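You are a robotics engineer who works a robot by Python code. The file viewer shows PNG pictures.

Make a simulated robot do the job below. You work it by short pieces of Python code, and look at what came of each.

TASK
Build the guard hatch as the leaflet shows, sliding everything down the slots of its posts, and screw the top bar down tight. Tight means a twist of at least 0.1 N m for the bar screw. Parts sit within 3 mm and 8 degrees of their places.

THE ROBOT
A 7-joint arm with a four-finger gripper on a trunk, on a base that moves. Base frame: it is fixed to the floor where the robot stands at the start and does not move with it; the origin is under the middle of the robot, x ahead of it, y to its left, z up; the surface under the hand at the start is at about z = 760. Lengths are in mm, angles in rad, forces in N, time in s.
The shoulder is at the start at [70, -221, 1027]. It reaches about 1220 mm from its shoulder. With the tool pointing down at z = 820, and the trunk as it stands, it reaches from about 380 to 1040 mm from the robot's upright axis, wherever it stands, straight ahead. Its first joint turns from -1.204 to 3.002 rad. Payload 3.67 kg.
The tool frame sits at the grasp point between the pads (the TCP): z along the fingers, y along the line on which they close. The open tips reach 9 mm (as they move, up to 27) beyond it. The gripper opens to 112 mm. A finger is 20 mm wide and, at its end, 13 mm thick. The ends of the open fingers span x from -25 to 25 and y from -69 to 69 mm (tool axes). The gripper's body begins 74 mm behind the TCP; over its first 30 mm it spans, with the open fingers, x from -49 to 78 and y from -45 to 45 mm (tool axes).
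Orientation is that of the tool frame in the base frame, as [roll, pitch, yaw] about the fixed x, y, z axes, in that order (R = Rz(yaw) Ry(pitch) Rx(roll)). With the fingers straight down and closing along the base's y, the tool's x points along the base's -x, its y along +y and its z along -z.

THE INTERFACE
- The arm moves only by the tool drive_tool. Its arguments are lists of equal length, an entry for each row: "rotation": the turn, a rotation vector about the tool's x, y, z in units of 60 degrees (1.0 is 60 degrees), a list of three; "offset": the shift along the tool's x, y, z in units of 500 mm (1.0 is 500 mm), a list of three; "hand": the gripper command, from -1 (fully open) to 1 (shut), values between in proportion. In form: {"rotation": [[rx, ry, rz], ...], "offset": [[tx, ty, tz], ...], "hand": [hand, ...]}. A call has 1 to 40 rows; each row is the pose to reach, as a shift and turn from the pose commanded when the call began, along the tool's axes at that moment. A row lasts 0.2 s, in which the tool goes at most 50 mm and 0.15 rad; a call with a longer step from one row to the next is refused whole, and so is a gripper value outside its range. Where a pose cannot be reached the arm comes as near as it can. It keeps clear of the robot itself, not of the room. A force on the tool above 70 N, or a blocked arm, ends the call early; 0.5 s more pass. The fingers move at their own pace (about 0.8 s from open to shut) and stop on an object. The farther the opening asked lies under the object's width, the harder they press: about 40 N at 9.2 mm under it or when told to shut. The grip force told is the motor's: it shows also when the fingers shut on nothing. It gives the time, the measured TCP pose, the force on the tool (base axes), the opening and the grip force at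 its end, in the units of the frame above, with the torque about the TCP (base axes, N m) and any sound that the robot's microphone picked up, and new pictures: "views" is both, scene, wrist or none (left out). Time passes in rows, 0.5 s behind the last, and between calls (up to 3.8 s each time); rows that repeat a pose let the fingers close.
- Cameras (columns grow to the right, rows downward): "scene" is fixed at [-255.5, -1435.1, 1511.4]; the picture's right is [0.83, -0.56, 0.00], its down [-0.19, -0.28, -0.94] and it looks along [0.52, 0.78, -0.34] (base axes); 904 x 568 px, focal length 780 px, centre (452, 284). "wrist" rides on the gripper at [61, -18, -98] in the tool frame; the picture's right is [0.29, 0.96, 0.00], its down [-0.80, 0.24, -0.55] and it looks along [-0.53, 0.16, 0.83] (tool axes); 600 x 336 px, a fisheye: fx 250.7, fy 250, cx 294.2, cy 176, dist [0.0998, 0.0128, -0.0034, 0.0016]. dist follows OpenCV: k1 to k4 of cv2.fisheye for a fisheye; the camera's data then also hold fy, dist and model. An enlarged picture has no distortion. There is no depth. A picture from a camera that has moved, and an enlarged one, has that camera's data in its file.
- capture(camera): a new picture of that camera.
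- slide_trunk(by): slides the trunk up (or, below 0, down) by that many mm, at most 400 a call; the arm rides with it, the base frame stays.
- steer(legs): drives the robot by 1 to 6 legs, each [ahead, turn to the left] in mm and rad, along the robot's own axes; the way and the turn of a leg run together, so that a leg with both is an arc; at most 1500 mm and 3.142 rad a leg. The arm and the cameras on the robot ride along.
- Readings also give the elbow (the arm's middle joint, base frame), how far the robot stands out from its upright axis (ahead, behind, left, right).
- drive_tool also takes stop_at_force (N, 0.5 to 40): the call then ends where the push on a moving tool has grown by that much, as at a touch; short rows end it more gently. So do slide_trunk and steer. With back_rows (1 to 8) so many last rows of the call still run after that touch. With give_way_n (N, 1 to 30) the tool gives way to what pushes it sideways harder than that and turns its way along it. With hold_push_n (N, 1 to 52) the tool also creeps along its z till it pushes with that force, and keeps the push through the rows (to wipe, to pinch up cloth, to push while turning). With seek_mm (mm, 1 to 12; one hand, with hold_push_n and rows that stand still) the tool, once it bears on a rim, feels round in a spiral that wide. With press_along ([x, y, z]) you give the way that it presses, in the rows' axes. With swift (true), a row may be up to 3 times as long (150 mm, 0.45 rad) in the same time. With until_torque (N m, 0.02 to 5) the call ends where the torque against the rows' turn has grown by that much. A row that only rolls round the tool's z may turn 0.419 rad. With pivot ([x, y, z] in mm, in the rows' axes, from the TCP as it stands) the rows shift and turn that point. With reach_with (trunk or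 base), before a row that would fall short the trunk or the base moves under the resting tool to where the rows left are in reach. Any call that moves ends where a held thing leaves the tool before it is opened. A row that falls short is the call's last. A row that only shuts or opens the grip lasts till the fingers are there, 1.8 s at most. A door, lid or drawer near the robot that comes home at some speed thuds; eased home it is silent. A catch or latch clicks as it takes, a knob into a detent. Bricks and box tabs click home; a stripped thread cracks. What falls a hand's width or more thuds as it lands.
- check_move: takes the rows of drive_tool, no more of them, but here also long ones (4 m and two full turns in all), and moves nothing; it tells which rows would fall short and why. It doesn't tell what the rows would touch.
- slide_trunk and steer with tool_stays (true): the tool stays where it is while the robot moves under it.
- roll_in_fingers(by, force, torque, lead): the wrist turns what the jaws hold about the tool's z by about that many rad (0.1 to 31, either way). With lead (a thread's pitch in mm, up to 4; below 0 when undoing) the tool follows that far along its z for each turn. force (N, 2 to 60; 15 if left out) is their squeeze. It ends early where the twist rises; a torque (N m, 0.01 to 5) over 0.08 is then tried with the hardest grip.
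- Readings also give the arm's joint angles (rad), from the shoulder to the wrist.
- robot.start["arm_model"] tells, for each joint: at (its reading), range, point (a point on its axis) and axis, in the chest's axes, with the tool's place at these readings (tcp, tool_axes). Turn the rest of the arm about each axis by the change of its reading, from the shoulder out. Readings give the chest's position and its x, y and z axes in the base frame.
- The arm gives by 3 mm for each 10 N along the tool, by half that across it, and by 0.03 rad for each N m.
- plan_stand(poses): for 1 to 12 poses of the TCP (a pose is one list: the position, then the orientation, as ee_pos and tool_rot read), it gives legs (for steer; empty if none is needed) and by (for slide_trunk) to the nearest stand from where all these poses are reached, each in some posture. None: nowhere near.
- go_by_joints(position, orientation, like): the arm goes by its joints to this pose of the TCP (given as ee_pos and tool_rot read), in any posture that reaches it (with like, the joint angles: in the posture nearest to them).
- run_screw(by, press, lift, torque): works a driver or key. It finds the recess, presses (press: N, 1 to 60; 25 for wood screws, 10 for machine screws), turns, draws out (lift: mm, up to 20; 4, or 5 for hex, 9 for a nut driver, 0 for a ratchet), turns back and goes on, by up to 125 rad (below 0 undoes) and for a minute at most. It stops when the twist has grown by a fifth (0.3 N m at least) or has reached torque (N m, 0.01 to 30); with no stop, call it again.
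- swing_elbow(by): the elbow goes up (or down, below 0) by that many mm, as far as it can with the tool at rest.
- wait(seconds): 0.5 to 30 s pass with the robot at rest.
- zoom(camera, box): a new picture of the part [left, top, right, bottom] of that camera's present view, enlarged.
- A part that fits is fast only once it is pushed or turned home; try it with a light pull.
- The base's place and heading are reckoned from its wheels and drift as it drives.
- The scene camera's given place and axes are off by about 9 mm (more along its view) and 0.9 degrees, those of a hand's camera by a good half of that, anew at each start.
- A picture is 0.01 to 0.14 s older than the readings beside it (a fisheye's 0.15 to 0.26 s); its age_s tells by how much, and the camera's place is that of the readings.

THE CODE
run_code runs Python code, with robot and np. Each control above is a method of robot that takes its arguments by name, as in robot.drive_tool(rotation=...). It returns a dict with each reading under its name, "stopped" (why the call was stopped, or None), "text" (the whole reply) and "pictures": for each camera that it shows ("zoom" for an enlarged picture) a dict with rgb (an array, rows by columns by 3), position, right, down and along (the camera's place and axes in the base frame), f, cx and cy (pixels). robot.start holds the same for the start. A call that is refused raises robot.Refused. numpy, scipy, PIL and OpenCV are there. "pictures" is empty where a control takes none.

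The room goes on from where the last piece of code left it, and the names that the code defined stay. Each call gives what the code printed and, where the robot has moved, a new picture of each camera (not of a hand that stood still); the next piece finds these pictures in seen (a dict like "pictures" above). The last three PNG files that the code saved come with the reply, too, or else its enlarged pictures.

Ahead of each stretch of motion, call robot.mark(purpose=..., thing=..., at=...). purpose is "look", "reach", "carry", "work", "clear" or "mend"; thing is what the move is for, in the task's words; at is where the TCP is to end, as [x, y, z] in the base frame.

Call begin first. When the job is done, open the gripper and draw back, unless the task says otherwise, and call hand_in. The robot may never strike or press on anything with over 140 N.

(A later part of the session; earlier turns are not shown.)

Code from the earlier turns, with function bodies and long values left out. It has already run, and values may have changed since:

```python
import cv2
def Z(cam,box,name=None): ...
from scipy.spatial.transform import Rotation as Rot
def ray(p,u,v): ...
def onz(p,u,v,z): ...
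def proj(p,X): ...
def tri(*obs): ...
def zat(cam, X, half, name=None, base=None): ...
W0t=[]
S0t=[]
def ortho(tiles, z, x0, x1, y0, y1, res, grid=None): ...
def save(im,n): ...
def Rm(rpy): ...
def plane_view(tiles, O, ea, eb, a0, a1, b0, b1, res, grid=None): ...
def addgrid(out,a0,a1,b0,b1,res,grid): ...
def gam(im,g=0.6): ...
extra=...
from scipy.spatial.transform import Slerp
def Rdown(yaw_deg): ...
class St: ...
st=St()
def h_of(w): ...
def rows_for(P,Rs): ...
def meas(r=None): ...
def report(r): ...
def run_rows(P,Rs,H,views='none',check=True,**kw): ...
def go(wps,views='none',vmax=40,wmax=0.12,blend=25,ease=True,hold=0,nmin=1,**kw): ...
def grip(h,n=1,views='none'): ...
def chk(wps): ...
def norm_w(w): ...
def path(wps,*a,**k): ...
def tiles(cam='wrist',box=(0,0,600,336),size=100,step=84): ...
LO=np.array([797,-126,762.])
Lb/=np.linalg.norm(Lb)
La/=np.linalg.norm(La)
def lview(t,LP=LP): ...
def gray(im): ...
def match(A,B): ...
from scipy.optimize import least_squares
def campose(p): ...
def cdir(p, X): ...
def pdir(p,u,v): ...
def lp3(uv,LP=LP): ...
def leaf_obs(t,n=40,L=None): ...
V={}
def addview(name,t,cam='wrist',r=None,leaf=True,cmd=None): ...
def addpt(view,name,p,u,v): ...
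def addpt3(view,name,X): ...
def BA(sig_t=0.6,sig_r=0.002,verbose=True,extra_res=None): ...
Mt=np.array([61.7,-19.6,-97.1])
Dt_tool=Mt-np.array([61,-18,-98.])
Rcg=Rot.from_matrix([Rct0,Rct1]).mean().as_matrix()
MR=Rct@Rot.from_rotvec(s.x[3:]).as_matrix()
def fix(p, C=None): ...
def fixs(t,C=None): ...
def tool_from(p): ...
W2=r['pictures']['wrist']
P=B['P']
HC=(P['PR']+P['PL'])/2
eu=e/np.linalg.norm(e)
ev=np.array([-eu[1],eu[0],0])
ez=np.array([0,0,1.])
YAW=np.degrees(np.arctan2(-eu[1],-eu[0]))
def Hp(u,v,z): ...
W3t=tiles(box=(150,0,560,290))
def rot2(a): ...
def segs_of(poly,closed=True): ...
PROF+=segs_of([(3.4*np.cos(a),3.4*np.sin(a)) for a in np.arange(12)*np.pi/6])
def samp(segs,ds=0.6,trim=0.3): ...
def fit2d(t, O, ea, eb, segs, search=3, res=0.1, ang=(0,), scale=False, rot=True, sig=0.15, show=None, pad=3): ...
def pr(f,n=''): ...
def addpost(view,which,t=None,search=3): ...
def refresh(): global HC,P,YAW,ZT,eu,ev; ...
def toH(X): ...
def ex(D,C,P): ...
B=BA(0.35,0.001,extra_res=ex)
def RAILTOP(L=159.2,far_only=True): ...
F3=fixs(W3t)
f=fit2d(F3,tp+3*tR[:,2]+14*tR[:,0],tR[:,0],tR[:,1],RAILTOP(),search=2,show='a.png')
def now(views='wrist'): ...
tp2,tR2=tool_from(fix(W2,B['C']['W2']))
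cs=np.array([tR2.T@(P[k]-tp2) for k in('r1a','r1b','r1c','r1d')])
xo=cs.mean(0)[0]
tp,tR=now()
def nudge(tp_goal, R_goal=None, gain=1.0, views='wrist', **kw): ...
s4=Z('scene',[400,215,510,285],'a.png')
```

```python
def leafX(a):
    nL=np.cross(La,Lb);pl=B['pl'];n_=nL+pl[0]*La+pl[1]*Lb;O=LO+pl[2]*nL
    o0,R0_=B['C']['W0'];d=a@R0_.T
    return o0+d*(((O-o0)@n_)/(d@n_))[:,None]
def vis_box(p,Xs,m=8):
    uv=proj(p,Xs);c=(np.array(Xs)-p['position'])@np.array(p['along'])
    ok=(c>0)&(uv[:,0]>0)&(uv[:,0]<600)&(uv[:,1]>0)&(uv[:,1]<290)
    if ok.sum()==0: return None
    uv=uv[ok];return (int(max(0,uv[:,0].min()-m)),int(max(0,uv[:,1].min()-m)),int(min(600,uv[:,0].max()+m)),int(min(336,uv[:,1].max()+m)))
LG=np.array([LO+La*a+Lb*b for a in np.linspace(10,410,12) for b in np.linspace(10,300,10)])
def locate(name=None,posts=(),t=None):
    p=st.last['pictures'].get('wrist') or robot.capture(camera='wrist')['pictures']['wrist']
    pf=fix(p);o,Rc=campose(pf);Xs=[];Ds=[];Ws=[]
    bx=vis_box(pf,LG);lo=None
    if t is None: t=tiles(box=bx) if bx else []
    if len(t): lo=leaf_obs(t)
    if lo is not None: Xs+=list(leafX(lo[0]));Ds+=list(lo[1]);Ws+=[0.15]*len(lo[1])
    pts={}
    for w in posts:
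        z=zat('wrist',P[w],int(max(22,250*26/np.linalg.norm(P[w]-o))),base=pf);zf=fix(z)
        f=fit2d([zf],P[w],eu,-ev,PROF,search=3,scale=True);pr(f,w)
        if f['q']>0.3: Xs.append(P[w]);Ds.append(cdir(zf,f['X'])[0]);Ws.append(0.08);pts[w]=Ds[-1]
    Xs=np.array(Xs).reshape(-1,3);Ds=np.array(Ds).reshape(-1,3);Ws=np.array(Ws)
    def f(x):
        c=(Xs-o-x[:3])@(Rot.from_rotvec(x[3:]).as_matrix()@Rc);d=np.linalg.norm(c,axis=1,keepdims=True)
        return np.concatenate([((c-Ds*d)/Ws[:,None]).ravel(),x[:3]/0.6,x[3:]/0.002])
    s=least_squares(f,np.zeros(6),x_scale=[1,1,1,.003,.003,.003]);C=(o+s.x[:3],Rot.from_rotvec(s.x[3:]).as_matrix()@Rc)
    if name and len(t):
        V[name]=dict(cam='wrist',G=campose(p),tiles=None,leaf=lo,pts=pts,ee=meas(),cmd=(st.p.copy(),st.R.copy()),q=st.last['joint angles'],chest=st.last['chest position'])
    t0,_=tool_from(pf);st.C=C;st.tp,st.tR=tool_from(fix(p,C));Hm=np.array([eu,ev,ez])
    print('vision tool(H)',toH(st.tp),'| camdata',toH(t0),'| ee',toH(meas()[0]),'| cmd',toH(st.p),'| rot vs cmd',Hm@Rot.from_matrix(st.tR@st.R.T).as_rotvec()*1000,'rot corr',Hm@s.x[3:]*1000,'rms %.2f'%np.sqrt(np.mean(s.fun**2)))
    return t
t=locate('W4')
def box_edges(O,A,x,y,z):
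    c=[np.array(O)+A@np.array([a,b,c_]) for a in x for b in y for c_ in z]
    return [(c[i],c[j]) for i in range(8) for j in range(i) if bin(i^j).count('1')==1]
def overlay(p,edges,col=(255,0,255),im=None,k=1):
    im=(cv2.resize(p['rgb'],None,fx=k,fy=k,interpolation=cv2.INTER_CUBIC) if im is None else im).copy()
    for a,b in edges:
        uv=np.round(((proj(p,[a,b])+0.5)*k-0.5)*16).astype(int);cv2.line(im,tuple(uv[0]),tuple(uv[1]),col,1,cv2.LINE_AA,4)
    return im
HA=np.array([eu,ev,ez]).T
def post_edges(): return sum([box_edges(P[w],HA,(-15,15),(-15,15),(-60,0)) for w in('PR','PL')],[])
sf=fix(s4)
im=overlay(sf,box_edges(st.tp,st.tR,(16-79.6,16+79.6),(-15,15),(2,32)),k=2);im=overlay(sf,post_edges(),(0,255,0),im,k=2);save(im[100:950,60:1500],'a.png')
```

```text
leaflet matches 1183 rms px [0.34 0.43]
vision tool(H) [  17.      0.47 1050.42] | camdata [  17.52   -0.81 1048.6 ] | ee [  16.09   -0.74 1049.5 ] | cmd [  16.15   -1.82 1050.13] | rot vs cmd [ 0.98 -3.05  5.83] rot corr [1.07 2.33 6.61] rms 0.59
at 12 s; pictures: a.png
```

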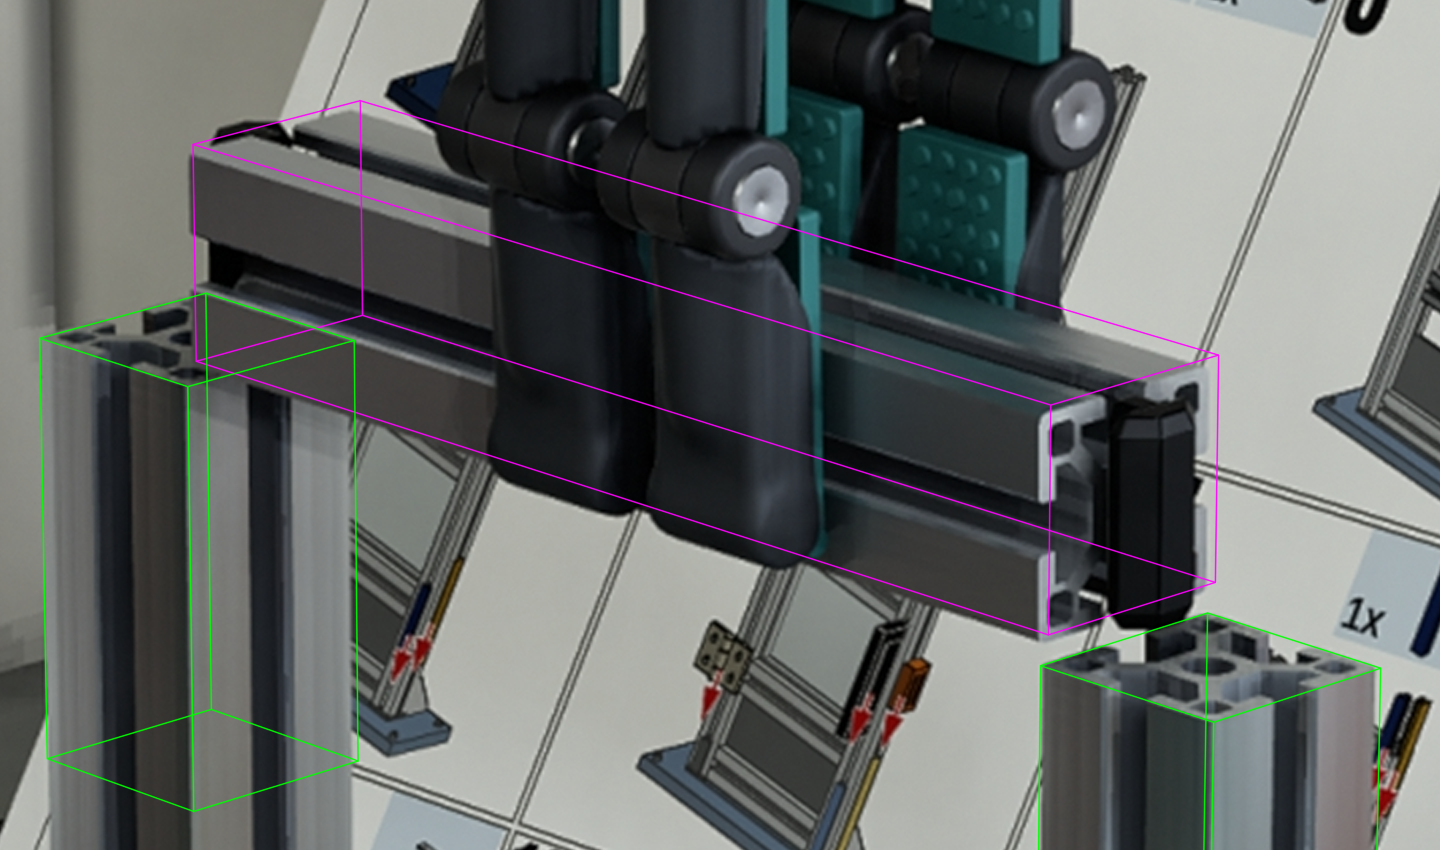

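```python
c=robot.capture(camera='wrist');print({k:v for k,v in c.items() if k!='pictures'})
for nm,p in (('call end',st.last['pictures']['wrist']),('seen',seen['wrist'] if 'wrist' in seen else t[0]),('tile',t[0]),('tile-1',t[-1]),('fresh',c['pictures']['wrist'])):
    tp,tR=tool_from(fix(p));print(nm,toH(tp),HA.T@Rot.from_matrix(tR@st.R.T).as_rotvec()*1000,p.get('age_s'))
Bs=B
B2=BA(0.6,0.002,extra_res=ex)
```

```text
{'stopped': None, 'text': 'taken', 'taken': ''}
call end [  17.52   -0.81 1048.6 ] [-0.11 -5.38 -0.78] 0.211
seen [  17.52   -0.81 1048.6 ] [-0.11 -5.38 -0.78] 0.211
tile [  17.52   -0.81 1048.6 ] [-0.11 -5.38 -0.78] 0.211
tile-1 [  17.52   -0.81 1048.6 ] [-0.11 -5.38 -0.78] 0.211
fresh [  17.52   -0.81 1048.6 ] [-0.11 -5.38 -0.78] 0.211
D [-0.96 -1.88 -0.14] [13.1  -4.24 -2.81] +- [0.43 0.56 0.69] [1.24 1.43 1.99]
S [ -6.34 -11.37   1.7 ] [-13.54   8.72  -0.97] plane [-0.01 -0.03 -7.38]
{'prior': 0.8, 'view': 0.92, 'ptsW0': 0.78, 'leafW1': 0.28, 'ptsW1': 0.96, 'leafS': 0.38, 'ptsS': 0.53, 'leafW2': 0.39, 'ptsW2': 0.63, 'leafW3': 0.45, 'ptsW3': 0.5, 'leafW4': 0.41, 'extra': 0.43}
W0 corr [-0.39 -0.2  -0.5 ] [-0.29 -1.32 -0.51] | ee-cmd [0. 0. 0.]
W1 corr [0.05 0.35 0.19] [-1.03  1.59 -0.98] | ee-cmd [-0.3  2.1 -1.4]
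W2 corr [ 0.08 -0.34 -0.28] [-0.18 -0.3   0.11] | ee-cmd [ 1.   1.1 -0.8]
W3 corr [-0.34  0.05 -0.53] [-0.74  0.16 -1.59] | ee-cmd [0.78 0.15 0.6 ]
W4 corr [0.67 0.1  1.76] [ 1.77 -0.07  6.05] | ee-cmd [ 1.06  0.25 -0.63]
PR [ 626.78 -220.14 1014.13] +- [0.54 0.57 0.89]
PL [ 593.61  -33.36 1014.19] +- [0.55 0.61 0.91]
r1a [ 775.92 -209.12  786.53] +- [0.65 0.6  1.07]
r1b [ 772.09 -180.14  786.87] +- [0.62 0.59 1.07]
r1c [ 934.2  -193.04  786.9 ] +- [0.73 0.67 1.06]
r1d [ 931.49 -163.74  786.62] +- [0.79 0.67 1.15]
at 12 s; pictures: none, as the robot has not moved
```

```python
B=B2;refresh()
robot.mark(purpose='carry',thing='first rail',at=Hp(16,0,808).tolist())
p_=st.p+(-0.6*eu+0.4*ev)
r=go([p_-1.5*ez,p_-16*ez],vmax=2.5,ease=False,blend=0.1,views='wrist',stop_at_force=6)
now();s4=Z('scene',[400,215,510,285],'a.png')
```

```text
HC [ 610.2  -126.75 1014.16] yaw 100.0710692182527 spacing 189.70070593014523
t=13.8 stopped: None | pos [ 612.6 -141.2 1035.5] err [0.87 0.99 1.37] rot err(mrad) [-6.   -2.69  2.66] F [2.8, -0.6, -1.2] M [-0.09, -0.07, 0.15] w 30.4 g 40.0
   q [2.932, -0.101, 0.096, 2.021, 0.093, -0.902, 1.456] elbow [215.4, -165.4, 1524.3] chest [1.1, -0.7, 1027.9] ["joints allow a turn about the tool's z of: [0.524, -5.585]"]
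tool(H) [  15.23    0.3  1034.26] err vs cmd (uvz) [-0.24  1.49  0.14] rot err uvz mrad [-0.31 -6.44  1.8 ]
at 14 s; pictures: scene, wrist, a.png
```

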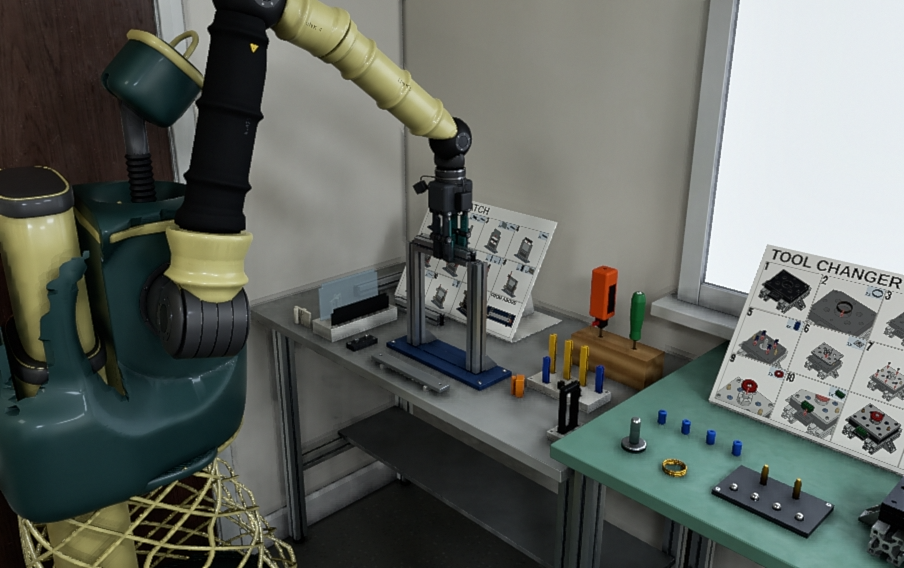

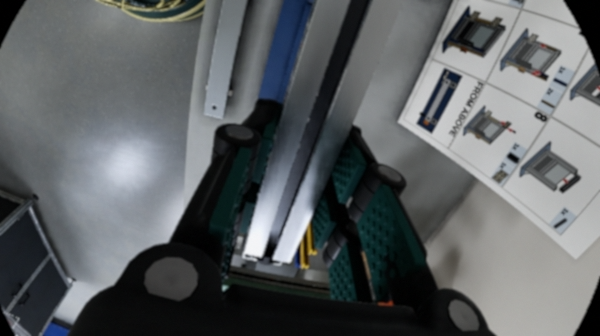

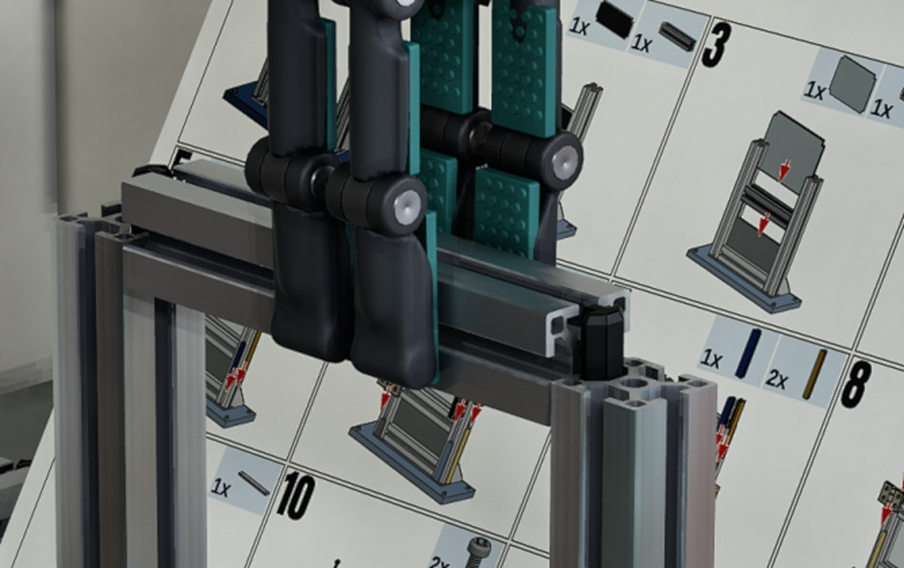

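```python
p_=st.p+0.7*ev
Rt=Rot.from_rotvec([0,0,0.004]).as_matrix()@st.R
r=go([(p_-10*ez,Rt),p_+(830-p_[2])*ez],vmax=20,blend=1,views='none',stop_at_force=15)
if r['stopped'] is None:
    r=go([st.p+(795-st.p[2])*ez],vmax=3,ease=False,views='wrist',stop_at_force=7)
now();s4=Z('scene',[380,200,530,400],'a.png')
```

```text
t=22.3 stopped: None | pos [ 612.7 -141.7  829.6] err [ 0.28  0.36 -0.4 ] rot err(mrad) [ 2.87 -1.14  0.65] F [1.4, -0.3, -2.0] M [-0.04, 0.01, -0.05] w 30.4 g 39.5
   q [2.627, -0.115, 0.099, 2.133, 0.115, -0.489, 1.438] elbow [356.2, -157.5, 1458.1] chest [1.3, -0.8, 1028.6] ["joints allow a turn about the tool's z of: [0.698, -5.585]"]
   (commanded pose re-set to the reading)
t=23.4 stopped: stopped in row 3: the force on the tool changed by as much as was asked; the commanded pose now lies on the row's line, as far along as the tool got | pos [ 611.9 -141.1  826.5] err [0. 0. 0.] rot err(mrad) [ 0.9  -1.49  0.65] F [2.9, -0.6, -1.6] M [-0.03, -0.02, -0.05] w 30.4 g 39.6
   q [2.623, -0.117, 0.099, 2.133, 0.117, -0.483, 1.438] elbow [355.9, -157.4, 1459.4] chest [1.2, -0.8, 1028.7] ["joints allow a turn about the tool's z of: [0.698, -5.585]", "stopped in row 3: the force on the tool changed by as much as was asked; the commanded pose now lies on the row's line, as far along as the tool got"]
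tool(H) [ 15.34   0.44 826.82] err vs cmd (uvz) [0.91 1.27 0.32] rot err uvz mrad [-0.2   2.57 -0.46]
at 23 s; pictures: scene, wrist, a.png
```

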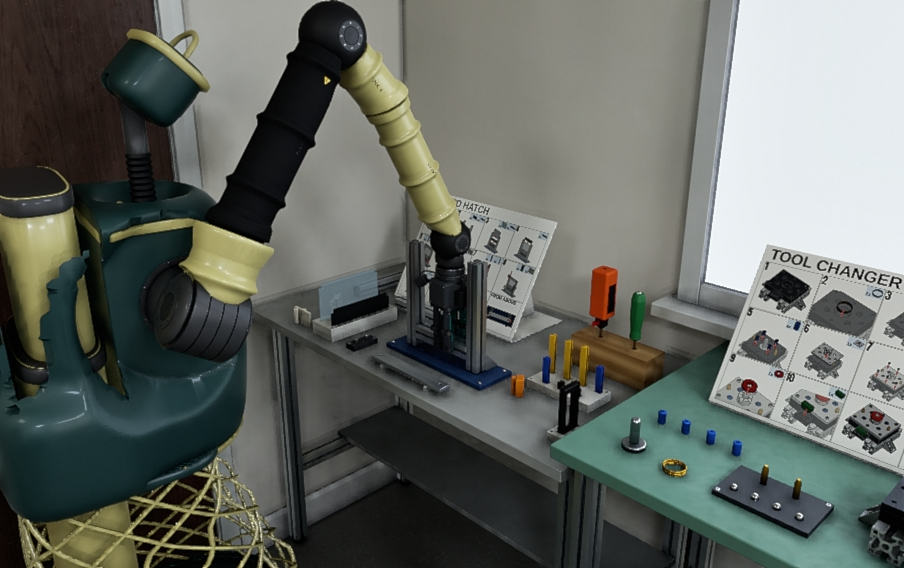

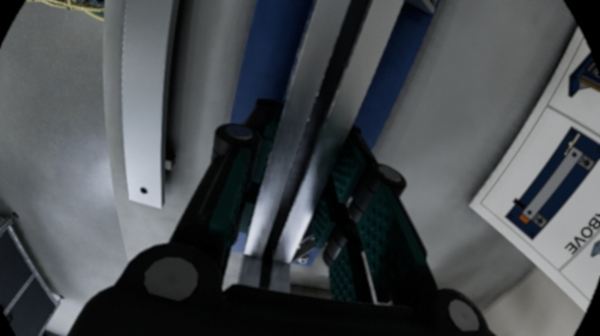

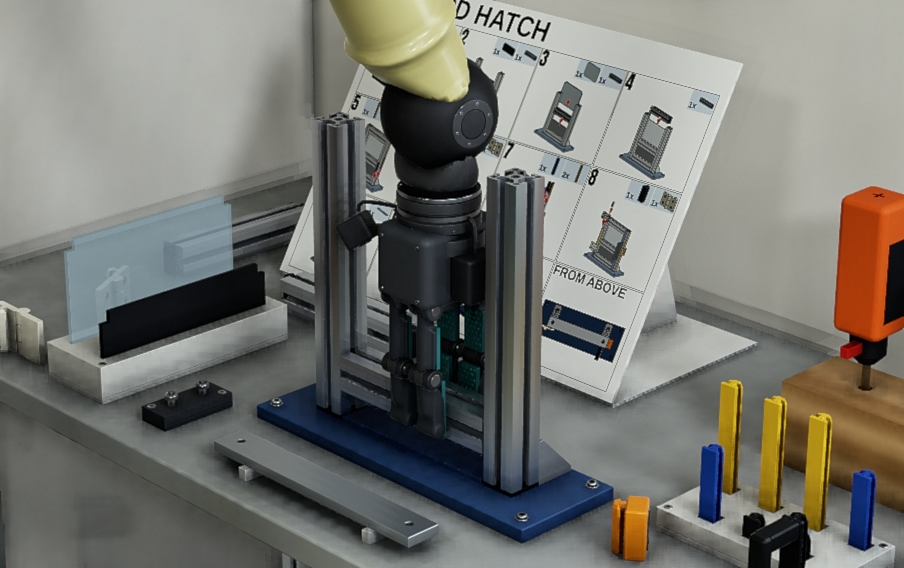

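```python
st.p=np.array([p_[0],p_[1],826.6])
import re
def run_rows(P,Rs,H,views='none',check=False,**kw):
    rot,off=rows_for(P,Rs)
    assert len(P)<=40,len(P)
    if check:
        c=robot.check_move(rotation=rot,offset=off,hand=H)
        if 'every row is in reach' not in c['text']:
            print('CHECK:',c['text']); raise RuntimeError('not in reach')
    r=robot.drive_tool(rotation=rot,offset=off,hand=H,views=views,**kw)
    st.last=r; st.hand=H[-1]
    if r['stopped'] is None and not any(k in kw for k in('give_way_n','hold_push_n')):
        st.p=P[-1].copy(); st.R=Rs[-1].copy()
    elif r['stopped'] and "on the row's line" in r['stopped']:
        m=meas(r)[0];Q=[st.p]+list(P);RR=[st.R]+list(Rs);best=(1e9,)
        for i in range(len(P)):
            d=Q[i+1]-Q[i];s=np.clip((m-Q[i])@d/max(d@d,1e-9),0,1);x=Q[i]+s*d
            if np.linalg.norm(x-m)<best[0]: best=(np.linalg.norm(x-m),x,Slerp([0,1],Rot.from_matrix([RR[i],RR[i+1]]))(s).as_matrix())
        st.p,st.R=best[1],best[2]
    else:
        st.p=meas(r)[0]; st.R=Rs[-1].copy(); print('   (commanded pose re-set to the reading)')
    st.log.append((st.p.copy(),st.R.copy(),{k:v for k,v in r.items() if k!='pictures'}))
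    report(r); return r
def report(r):
    p,R=meas(r); dR=Rot.from_matrix(R@st.R.T).as_rotvec();Hm=np.array([eu,ev,ez])
    F=np.array(r.get('mean force',r['ft_force']))
    print('t=%.1f'%r['clock'],'| pos',p,'H',toH(p)[:2],'err',Hm@(p-st.p),'rot',np.round(Hm@dR*1000,1),'F(uvz)',np.round(Hm@F,1),'M(uvz)',Hm@np.array(r['moment']),'w',r['width'],'g',r['grasp_force'])
    known={'clock','ee_pos','tool_rot','ft_force','moment','width','grasp_force','joint angles','elbow','trunk travel left (down, up)','robot x, y, heading','stands out','chest position','chest axes','mean force',"joints allow a turn about the tool's z of"}
    ex=[l for l in r['text'].split('\n') if l.split(':')[0] not in known]
    print('   q',r['joint angles'],'elbow',r['elbow'],'chest z',r['chest position'][2],ex or '')
def go(wps,views='none',vmax=40,wmax=0.12,blend=25,ease=True,hold=0,nmin=1,check=True,**kw):
    P,Rs,H=path(wps,vmax,wmax,ease,blend,nmin)
    P+= [P[-1]]*hold; Rs+=[Rs[-1]]*hold; H+=[H[-1]]*hold
    return run_rows(P,Rs,H,views,check=check,**kw)
r=go([st.p+0.4*ev+(795-st.p[2])*ez],vmax=3,ease=False,views='wrist',stop_at_force=12)
now();s4=Z('scene',[390,310,520,395],'a.png')
```

```text
t=26.1 | pos [ 614.5 -140.9  805.7] H [14.69  1.76] err [-0.78  1.99  0.03] rot [ 0.4 -2.4 -2.3] F(uvz) [ 0.1 -0.1  0.1] M(uvz) [-0.   -0.18  0.03] w 30.4 g 40.1
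   q [2.583, -0.122, 0.096, 2.131, 0.122, -0.445, 1.433] elbow [372.0, -153.1, 1444.8] chest z 1028.6 ["stopped in row 11: the force on the tool changed by as much as was asked; the commanded pose now lies on the row's line, as far along as the tool got"]
tool(H) [ 16.85  -0.25 805.38] err vs cmd (uvz) [ 1.38 -0.03 -0.3 ] rot err uvz mrad [-0.38 -1.77 -0.  ]
at 26 s; pictures: scene, wrist, a.png
```

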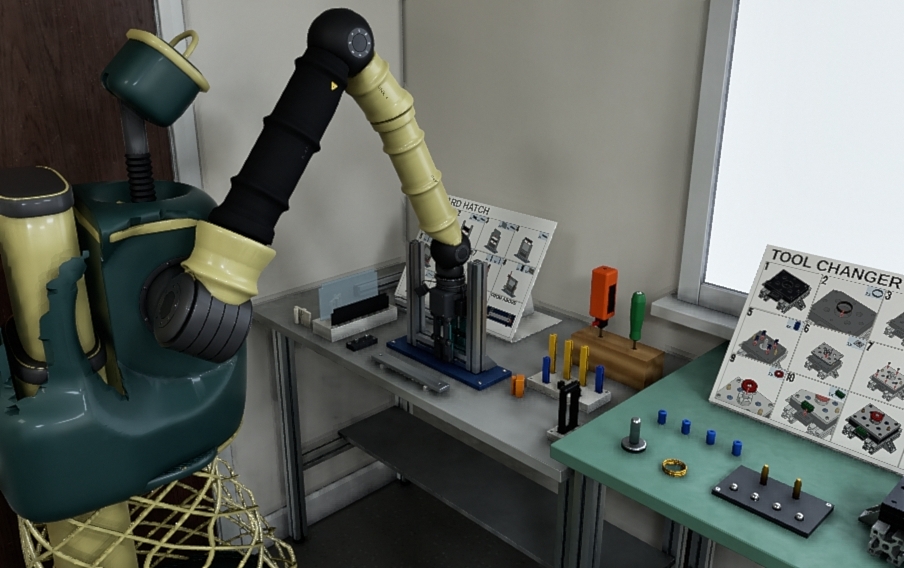

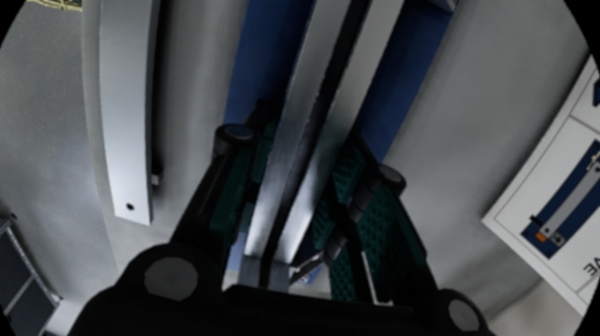

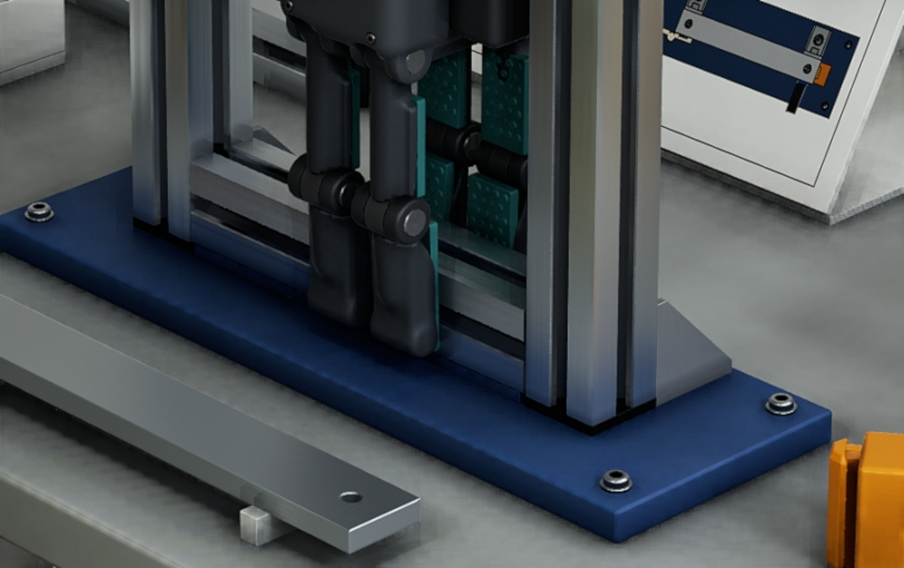

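```python
FW0=fixs(W0t+extra,B['C']['W0']);FS0=fixs(S0t);HA=np.array([eu,ev,ez]).T
def top(t,z,u0,u1,v0,v1,res,grid=10):  # hatch frame: right=u, up=v (labels: -v)
    return plane_view(t,Hp(0,0,z),eu,-ev,u0,u1,-v1,-v0,res,grid)
save(gam(top(FW0,840,-400,-210,-130,140,0.25),0.6),'a.png')
pz=Z('scene',[305,255,405,345],'b.png');save(gam(pz['rgb'],0.7),'b.png')
```

```text
at 26 s; pictures: a.png, b.png
```

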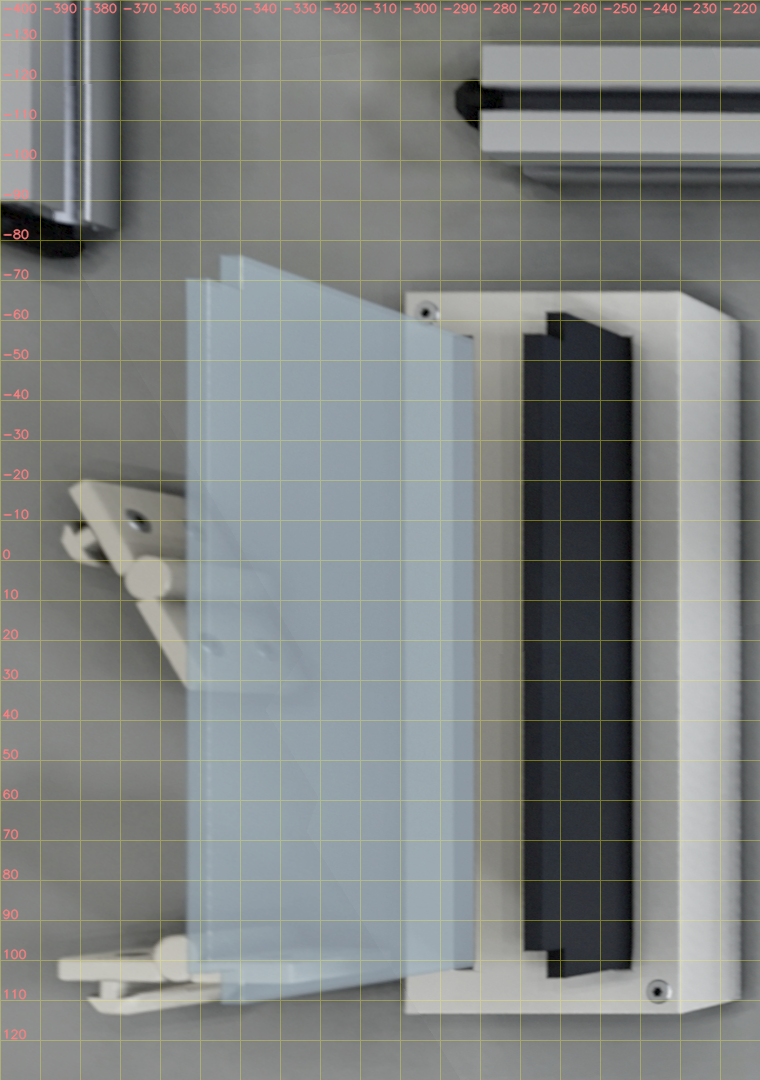

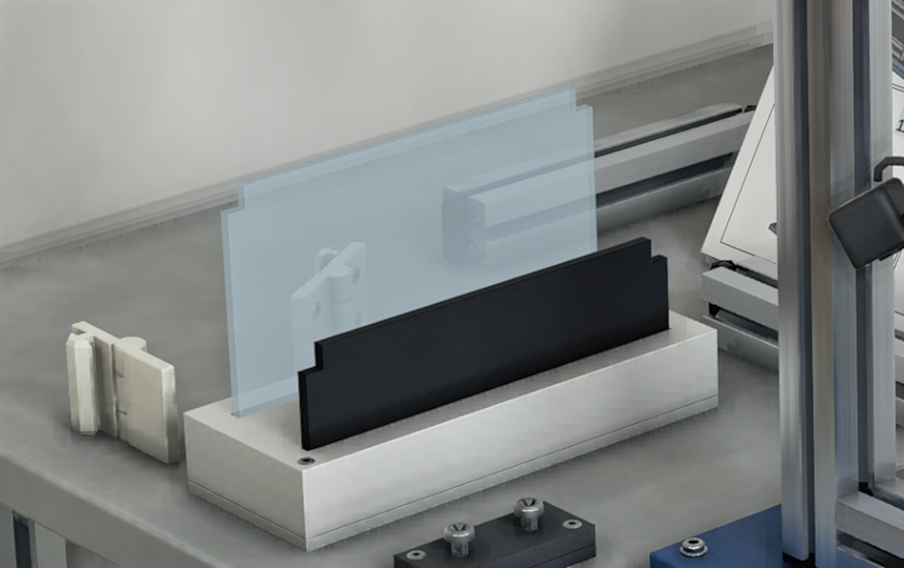

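```python
def rayX(p,X): 
    o=np.array(p['position']);d=np.array(X)-o;return o,d/np.linalg.norm(d)
def tri_r(*rays):
    A=np.zeros((3,3));b=np.zeros(3)
    for o,d in rays: M=np.eye(3)-np.outer(d,d);A+=M;b+=M@o
    X=np.linalg.solve(A,b);return X,[round(float(np.linalg.norm(np.cross(X-o,d))),2) for o,d in rays]
pzf=fix(pz)
for nm,(u,v),px in [('blk top near',(-264,-97.5),(322,342)),('blk top far',(-264,56.5),(651,240)),('blk sh near',(-258.5,-104.5),(306,373)),('blk sh far',(-258.5,62),(667,258)),('holder near',(-242,-102.3),(309,449)),
  ('clr top nearL',(-353.3,-103.5),(238,185)),('clr top farR',(-348,70.3),(576,89)),('clr sh nearL',(-345,-110.5),(221,211)),('clr sh farR',(-339.5,76),(593,108))]:
    X,e=tri_r(rayX(FW0[0],Hp(u,v,840)),ray(pzf,*px));print(nm,toH(X),e)
```

```text
blk top near [-269.58  -98.6   831.63] [0.46, 0.46]
blk top far [-269.86   58.84  830.43] [0.04, 0.04]
blk sh near [-269.75 -106.65  821.62] [0.16, 0.16]
blk sh far [-270.18   66.94  820.62] [0.04, 0.04]
holder near [-269.57 -107.45  791.43] [0.02, 0.02]
clr top nearL [-319.55  -98.69  880.76] [0.61, 0.61]
clr top farR [-314.39   59.07  881.73] [0.23, 0.23]
clr sh nearL [-319.42 -106.47  872.13] [0.07, 0.07]
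clr sh farR [-314.28   67.1   871.89] [0.31, 0.31]
at 26 s; pictures: none, as the robot has not moved
```

```python
robot.mark(purpose='clear',thing='first rail',at=Hp(15.5,0,1060).tolist())
grip(h_of(44))
r=go([Hp(15.5,0,1010)],vmax=45)
robot.mark(purpose='reach',thing='black panel',at=Hp(-272.3,-5,838).tolist())
r=go([Hp(15.5,0,1075),(Hp(-110,-3,1085),Rdown(YAW+40),h_of(30)),(Hp(-235,-5,1060),Rdown(YAW+85),h_of(22)),(Hp(-272.3,-5,970),Rdown(YAW+90)),Hp(-272.3,-5,872)],views='wrist')
t=locate('W5')
tp_=tiles(box=(220,0,400,280));Fp=fixs(tp_,st.C)
save(gam(top(Fp,831,-330,-240,-110,80,0.2),0.5),'a.png')
```

```text
t=26.6 | pos [ 613.1 -141.1  805.8] H [14.64  0.35] err [-0.83  0.57  0.13] rot [ 0.4 -2.4 -2.3] F(uvz) [0.3 0.5 0.3] M(uvz) [-0.02  0.02  0.03] w 44.6 g 0.0
   q [2.583, -0.124, 0.096, 2.133, 0.122, -0.445, 1.433] elbow [372.0, -153.1, 1444.8] chest z 1028.6 
t=28.5 | pos [ 613.6 -142.4 1008.6] H [16.01  0.61] err [ 0.51  0.61 -1.4 ] rot [ 2.6 -2.4 -2.3] F(uvz) [-0.6  0.4 -0.3] M(uvz) [-0.02 -0.02  0.03] w 44.3 g 0.0
   q [2.897, -0.108, 0.091, 2.042, 0.11, -0.848, 1.438] elbow [228.2, -162.5, 1519.2] chest z 1027.0 
t=33.1 | pos [557.  141.5 870.7] H [-273.42   -5.47] err [-1.12 -0.47 -1.3 ] rot [ 1.   2.6 -2.2] F(uvz) [-0.5 -0.4  0.5] M(uvz) [-0.02 -0.01 -0.02] w 22.1 g 0.0
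   q [2.581, -0.147, 0.691, 1.981, -0.398, -0.67, 0.81] elbow [366.7, -124.4, 1443.3] chest z 1027.3 
leaflet matches 440 rms px [0.49 0.39]
vision tool(H) [-271.44   -6.22  869.44] | camdata [-271.59   -5.77  869.12] | ee [-273.42   -5.47  870.7 ] | cmd [-272.3   -5.   872. ] | rot vs cmd [-0.1   0.32 -1.11] rot corr [-0.41 -0.66 -0.24] rms 0.44
at 33 s; pictures: scene, wrist, a.png
```

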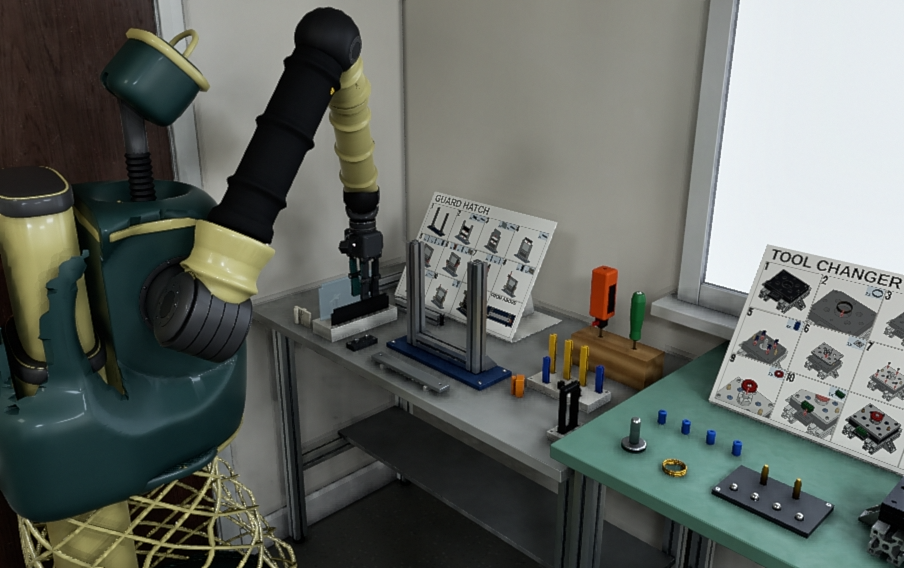

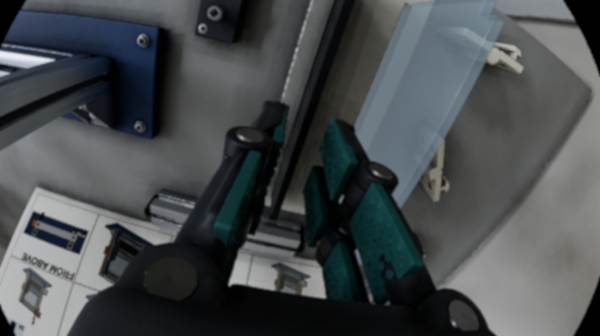

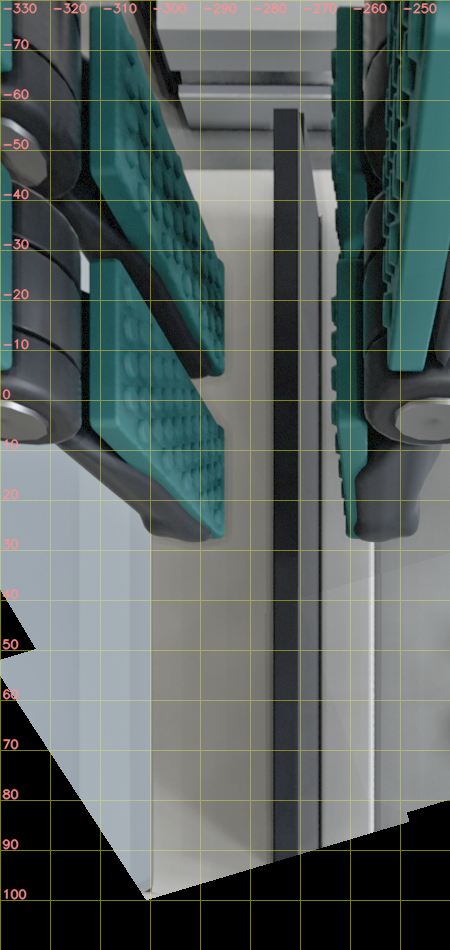

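```python
W5t=fixs(tiles(box=(100,0,580,290)),st.C)
h5a=fix(Z('wrist',[400,125,480,205]),st.C);h5b=fix(Z('wrist',[455,15,535,95]),st.C)
r=go([st.p+(Hp(-272.7,-5,838.5)-st.tp)],vmax=15)
r=grip(1.0,1,views='wrist')
t=locate()
Tg=(st.tp.copy(),st.tR.copy())
robot.mark(purpose='carry',thing='black panel',at=Hp(15,0,870).tolist())
r=go([st.p+45*ez],vmax=12,views='none',stop_at_force=15)
```

```text
t=34.3 | pos [558.3 142.1 839.9] H [-273.78   -4.08] err [-0.22 -0.3  -1.16] rot [ 3.   2.6 -2.2] F(uvz) [-0.9 -0.6  0.5] M(uvz) [-0.    0.03  0.  ] w 22.1 g 0.1
   q [2.548, -0.18, 0.667, 1.984, -0.405, -0.618, 0.815] elbow [378.3, -108.5, 1433.7] chest z 1027.3 
t=34.8 | pos [558.5 142.4 839.6] H [-274.04   -3.83] err [-0.48 -0.05 -1.46] rot [ 2.   5.6 -1.2] F(uvz) [-1.1 -0.3  0.3] M(uvz) [0.06 0.06 0.02] w 5.1 g 38.6
   q [2.546, -0.178, 0.667, 1.984, -0.405, -0.614, 0.815] elbow [378.3, -108.5, 1433.7] chest z 1027.3 
leaflet matches 234 rms px [0.51 0.49]
vision tool(H) [-272.56   -4.74  839.09] | camdata [-272.83   -4.19  840.27] | ee [-274.04   -3.83  839.6 ] | cmd [-273.56   -3.78  841.06] | rot vs cmd [ 2.36  3.64 -0.43] rot corr [ 2.34 -0.99  1.23] rms 0.59
t=37.0 | pos [559.8 142.9 885.2] H [-274.31   -2.47] err [-0.75  1.31 -0.86] rot [ 2.   3.6 -3.2] F(uvz) [ 0.6 -0.1 -1.3] M(uvz) [0.02 0.02 0.  ] w 5.1 g 38.9
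   q [2.601, -0.138, 0.695, 1.97, -0.38, -0.696, 0.794] elbow [358.1, -127.1, 1451.6] chest z 1027.3
at 37 s; pictures: scene, wrist, 255_zoom.png, 256_zoom.png, 257_zoom.png
```

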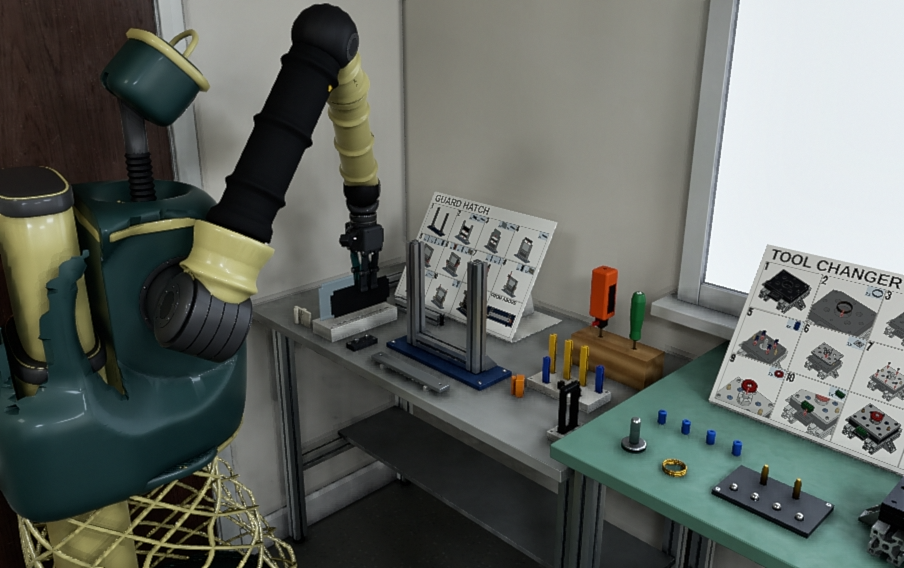

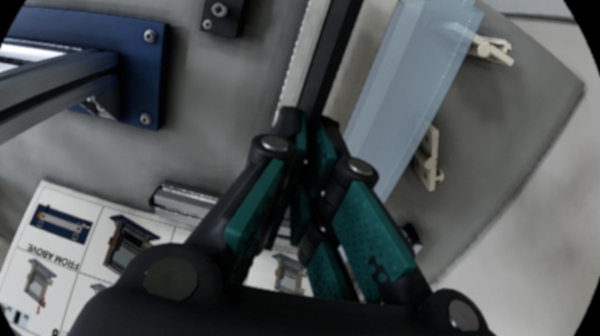

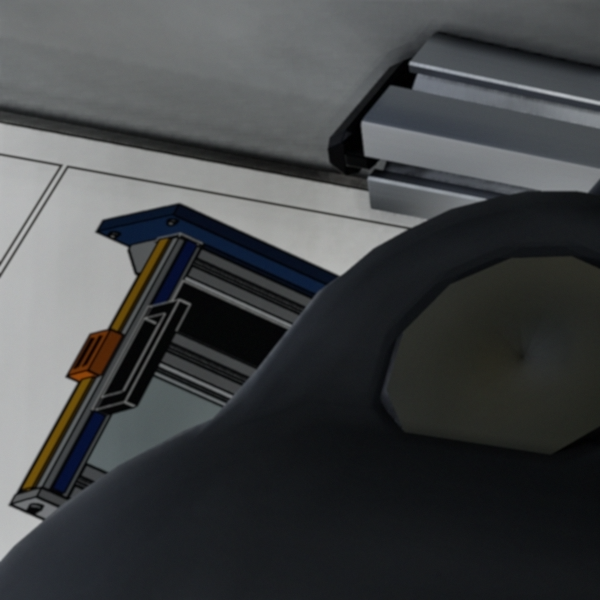

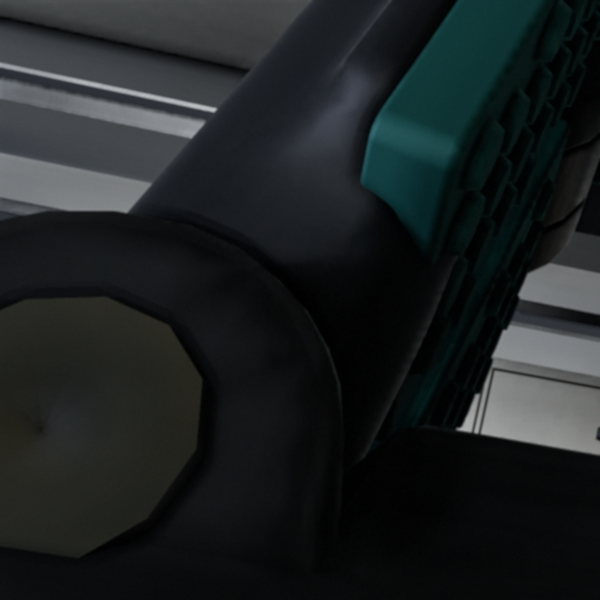

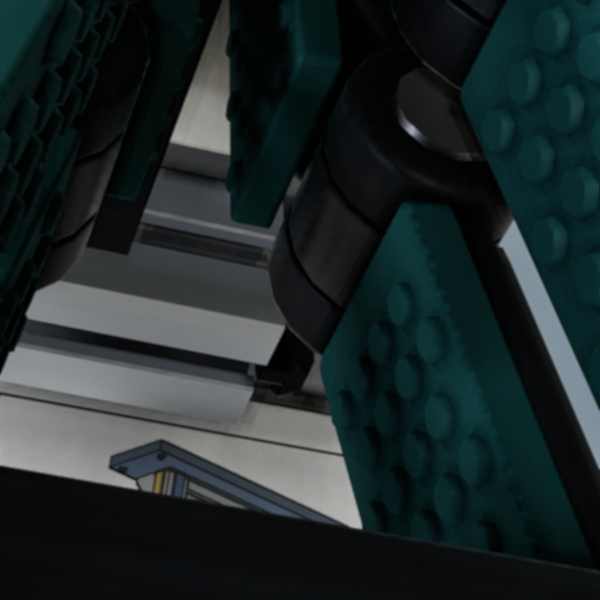

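```python
xo=Tg[1][:,0]@(Hp(-272.5,-20.3,831)-Tg[0]);zo=Tg[0][2]-831;print('panel middle in tool',xo,zo)
r=go([Hp(-273,-3,990),(Hp(-235,0,1110),Rdown(YAW+70)),(Hp(-60,0,1135),Rdown(YAW+5)),(Hp(xo,0,1130),Rdown(YAW)),Hp(xo,0,1101)],views='wrist')
t=locate('W6',posts=('PR',))
def wz(box,n=None,g=0.6):
    p=fix(Z('wrist',box),st.C)
    if n: save(gam(p['rgb'],g),n)
    return p
w6=wz([215,130,335,250],'b.png')
s4=fix(Z('scene',[395,190,525,280]))
im=overlay(s4,box_edges(st.tp,st.tR,(xo-86.8,xo+86.8),(-2.5,2.5),(zo+10,zo+58.7))+box_edges(st.tp,st.tR,(xo-78.8,xo+78.8),(-2.5,2.5),(zo,zo+68.7)),im=gam(cv2.resize(s4['rgb'],None,fx=1.6,fy=1.6,interpolation=cv2.INTER_CUBIC),0.7),k=1.6);save(im,'a.png')
```

```text
panel middle in tool 15.576980433005374 8.093328791168574
t=41.6 | pos [ 612.3 -144.3 1101. ] H [17.65 -1.  ] err [ 2.07 -1.    0.  ] rot [-3.6 -1.  -0.6] F(uvz) [-0.9  0.6 -1.1] M(uvz) [-0.01  0.01 -0.02] w 5.1 g 38.3
   q [2.941, 0.178, 0.304, 1.95, -0.262, -1.068, 1.794] elbow [206.7, -301.6, 1525.3] chest z 1026.7 
leaflet matches 1205 rms px [0.38 0.48]
PR d [ 3.2  -2.87] ang 0.76 s 1.0071 q 0.27 [ 630.16 -222.79 1014.13]
vision tool(H) [  17.6    -0.54 1098.76] | camdata [  16.74   -0.59 1100.06] | ee [  17.65   -1.   1101.  ] | cmd [  15.58   -0.   1101.  ] | rot vs cmd [-5.44 -0.97 -3.29] rot corr [-1.25 -0.05 -3.92] rms 0.45
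at 42 s; pictures: scene, wrist, b.png, a.png
```

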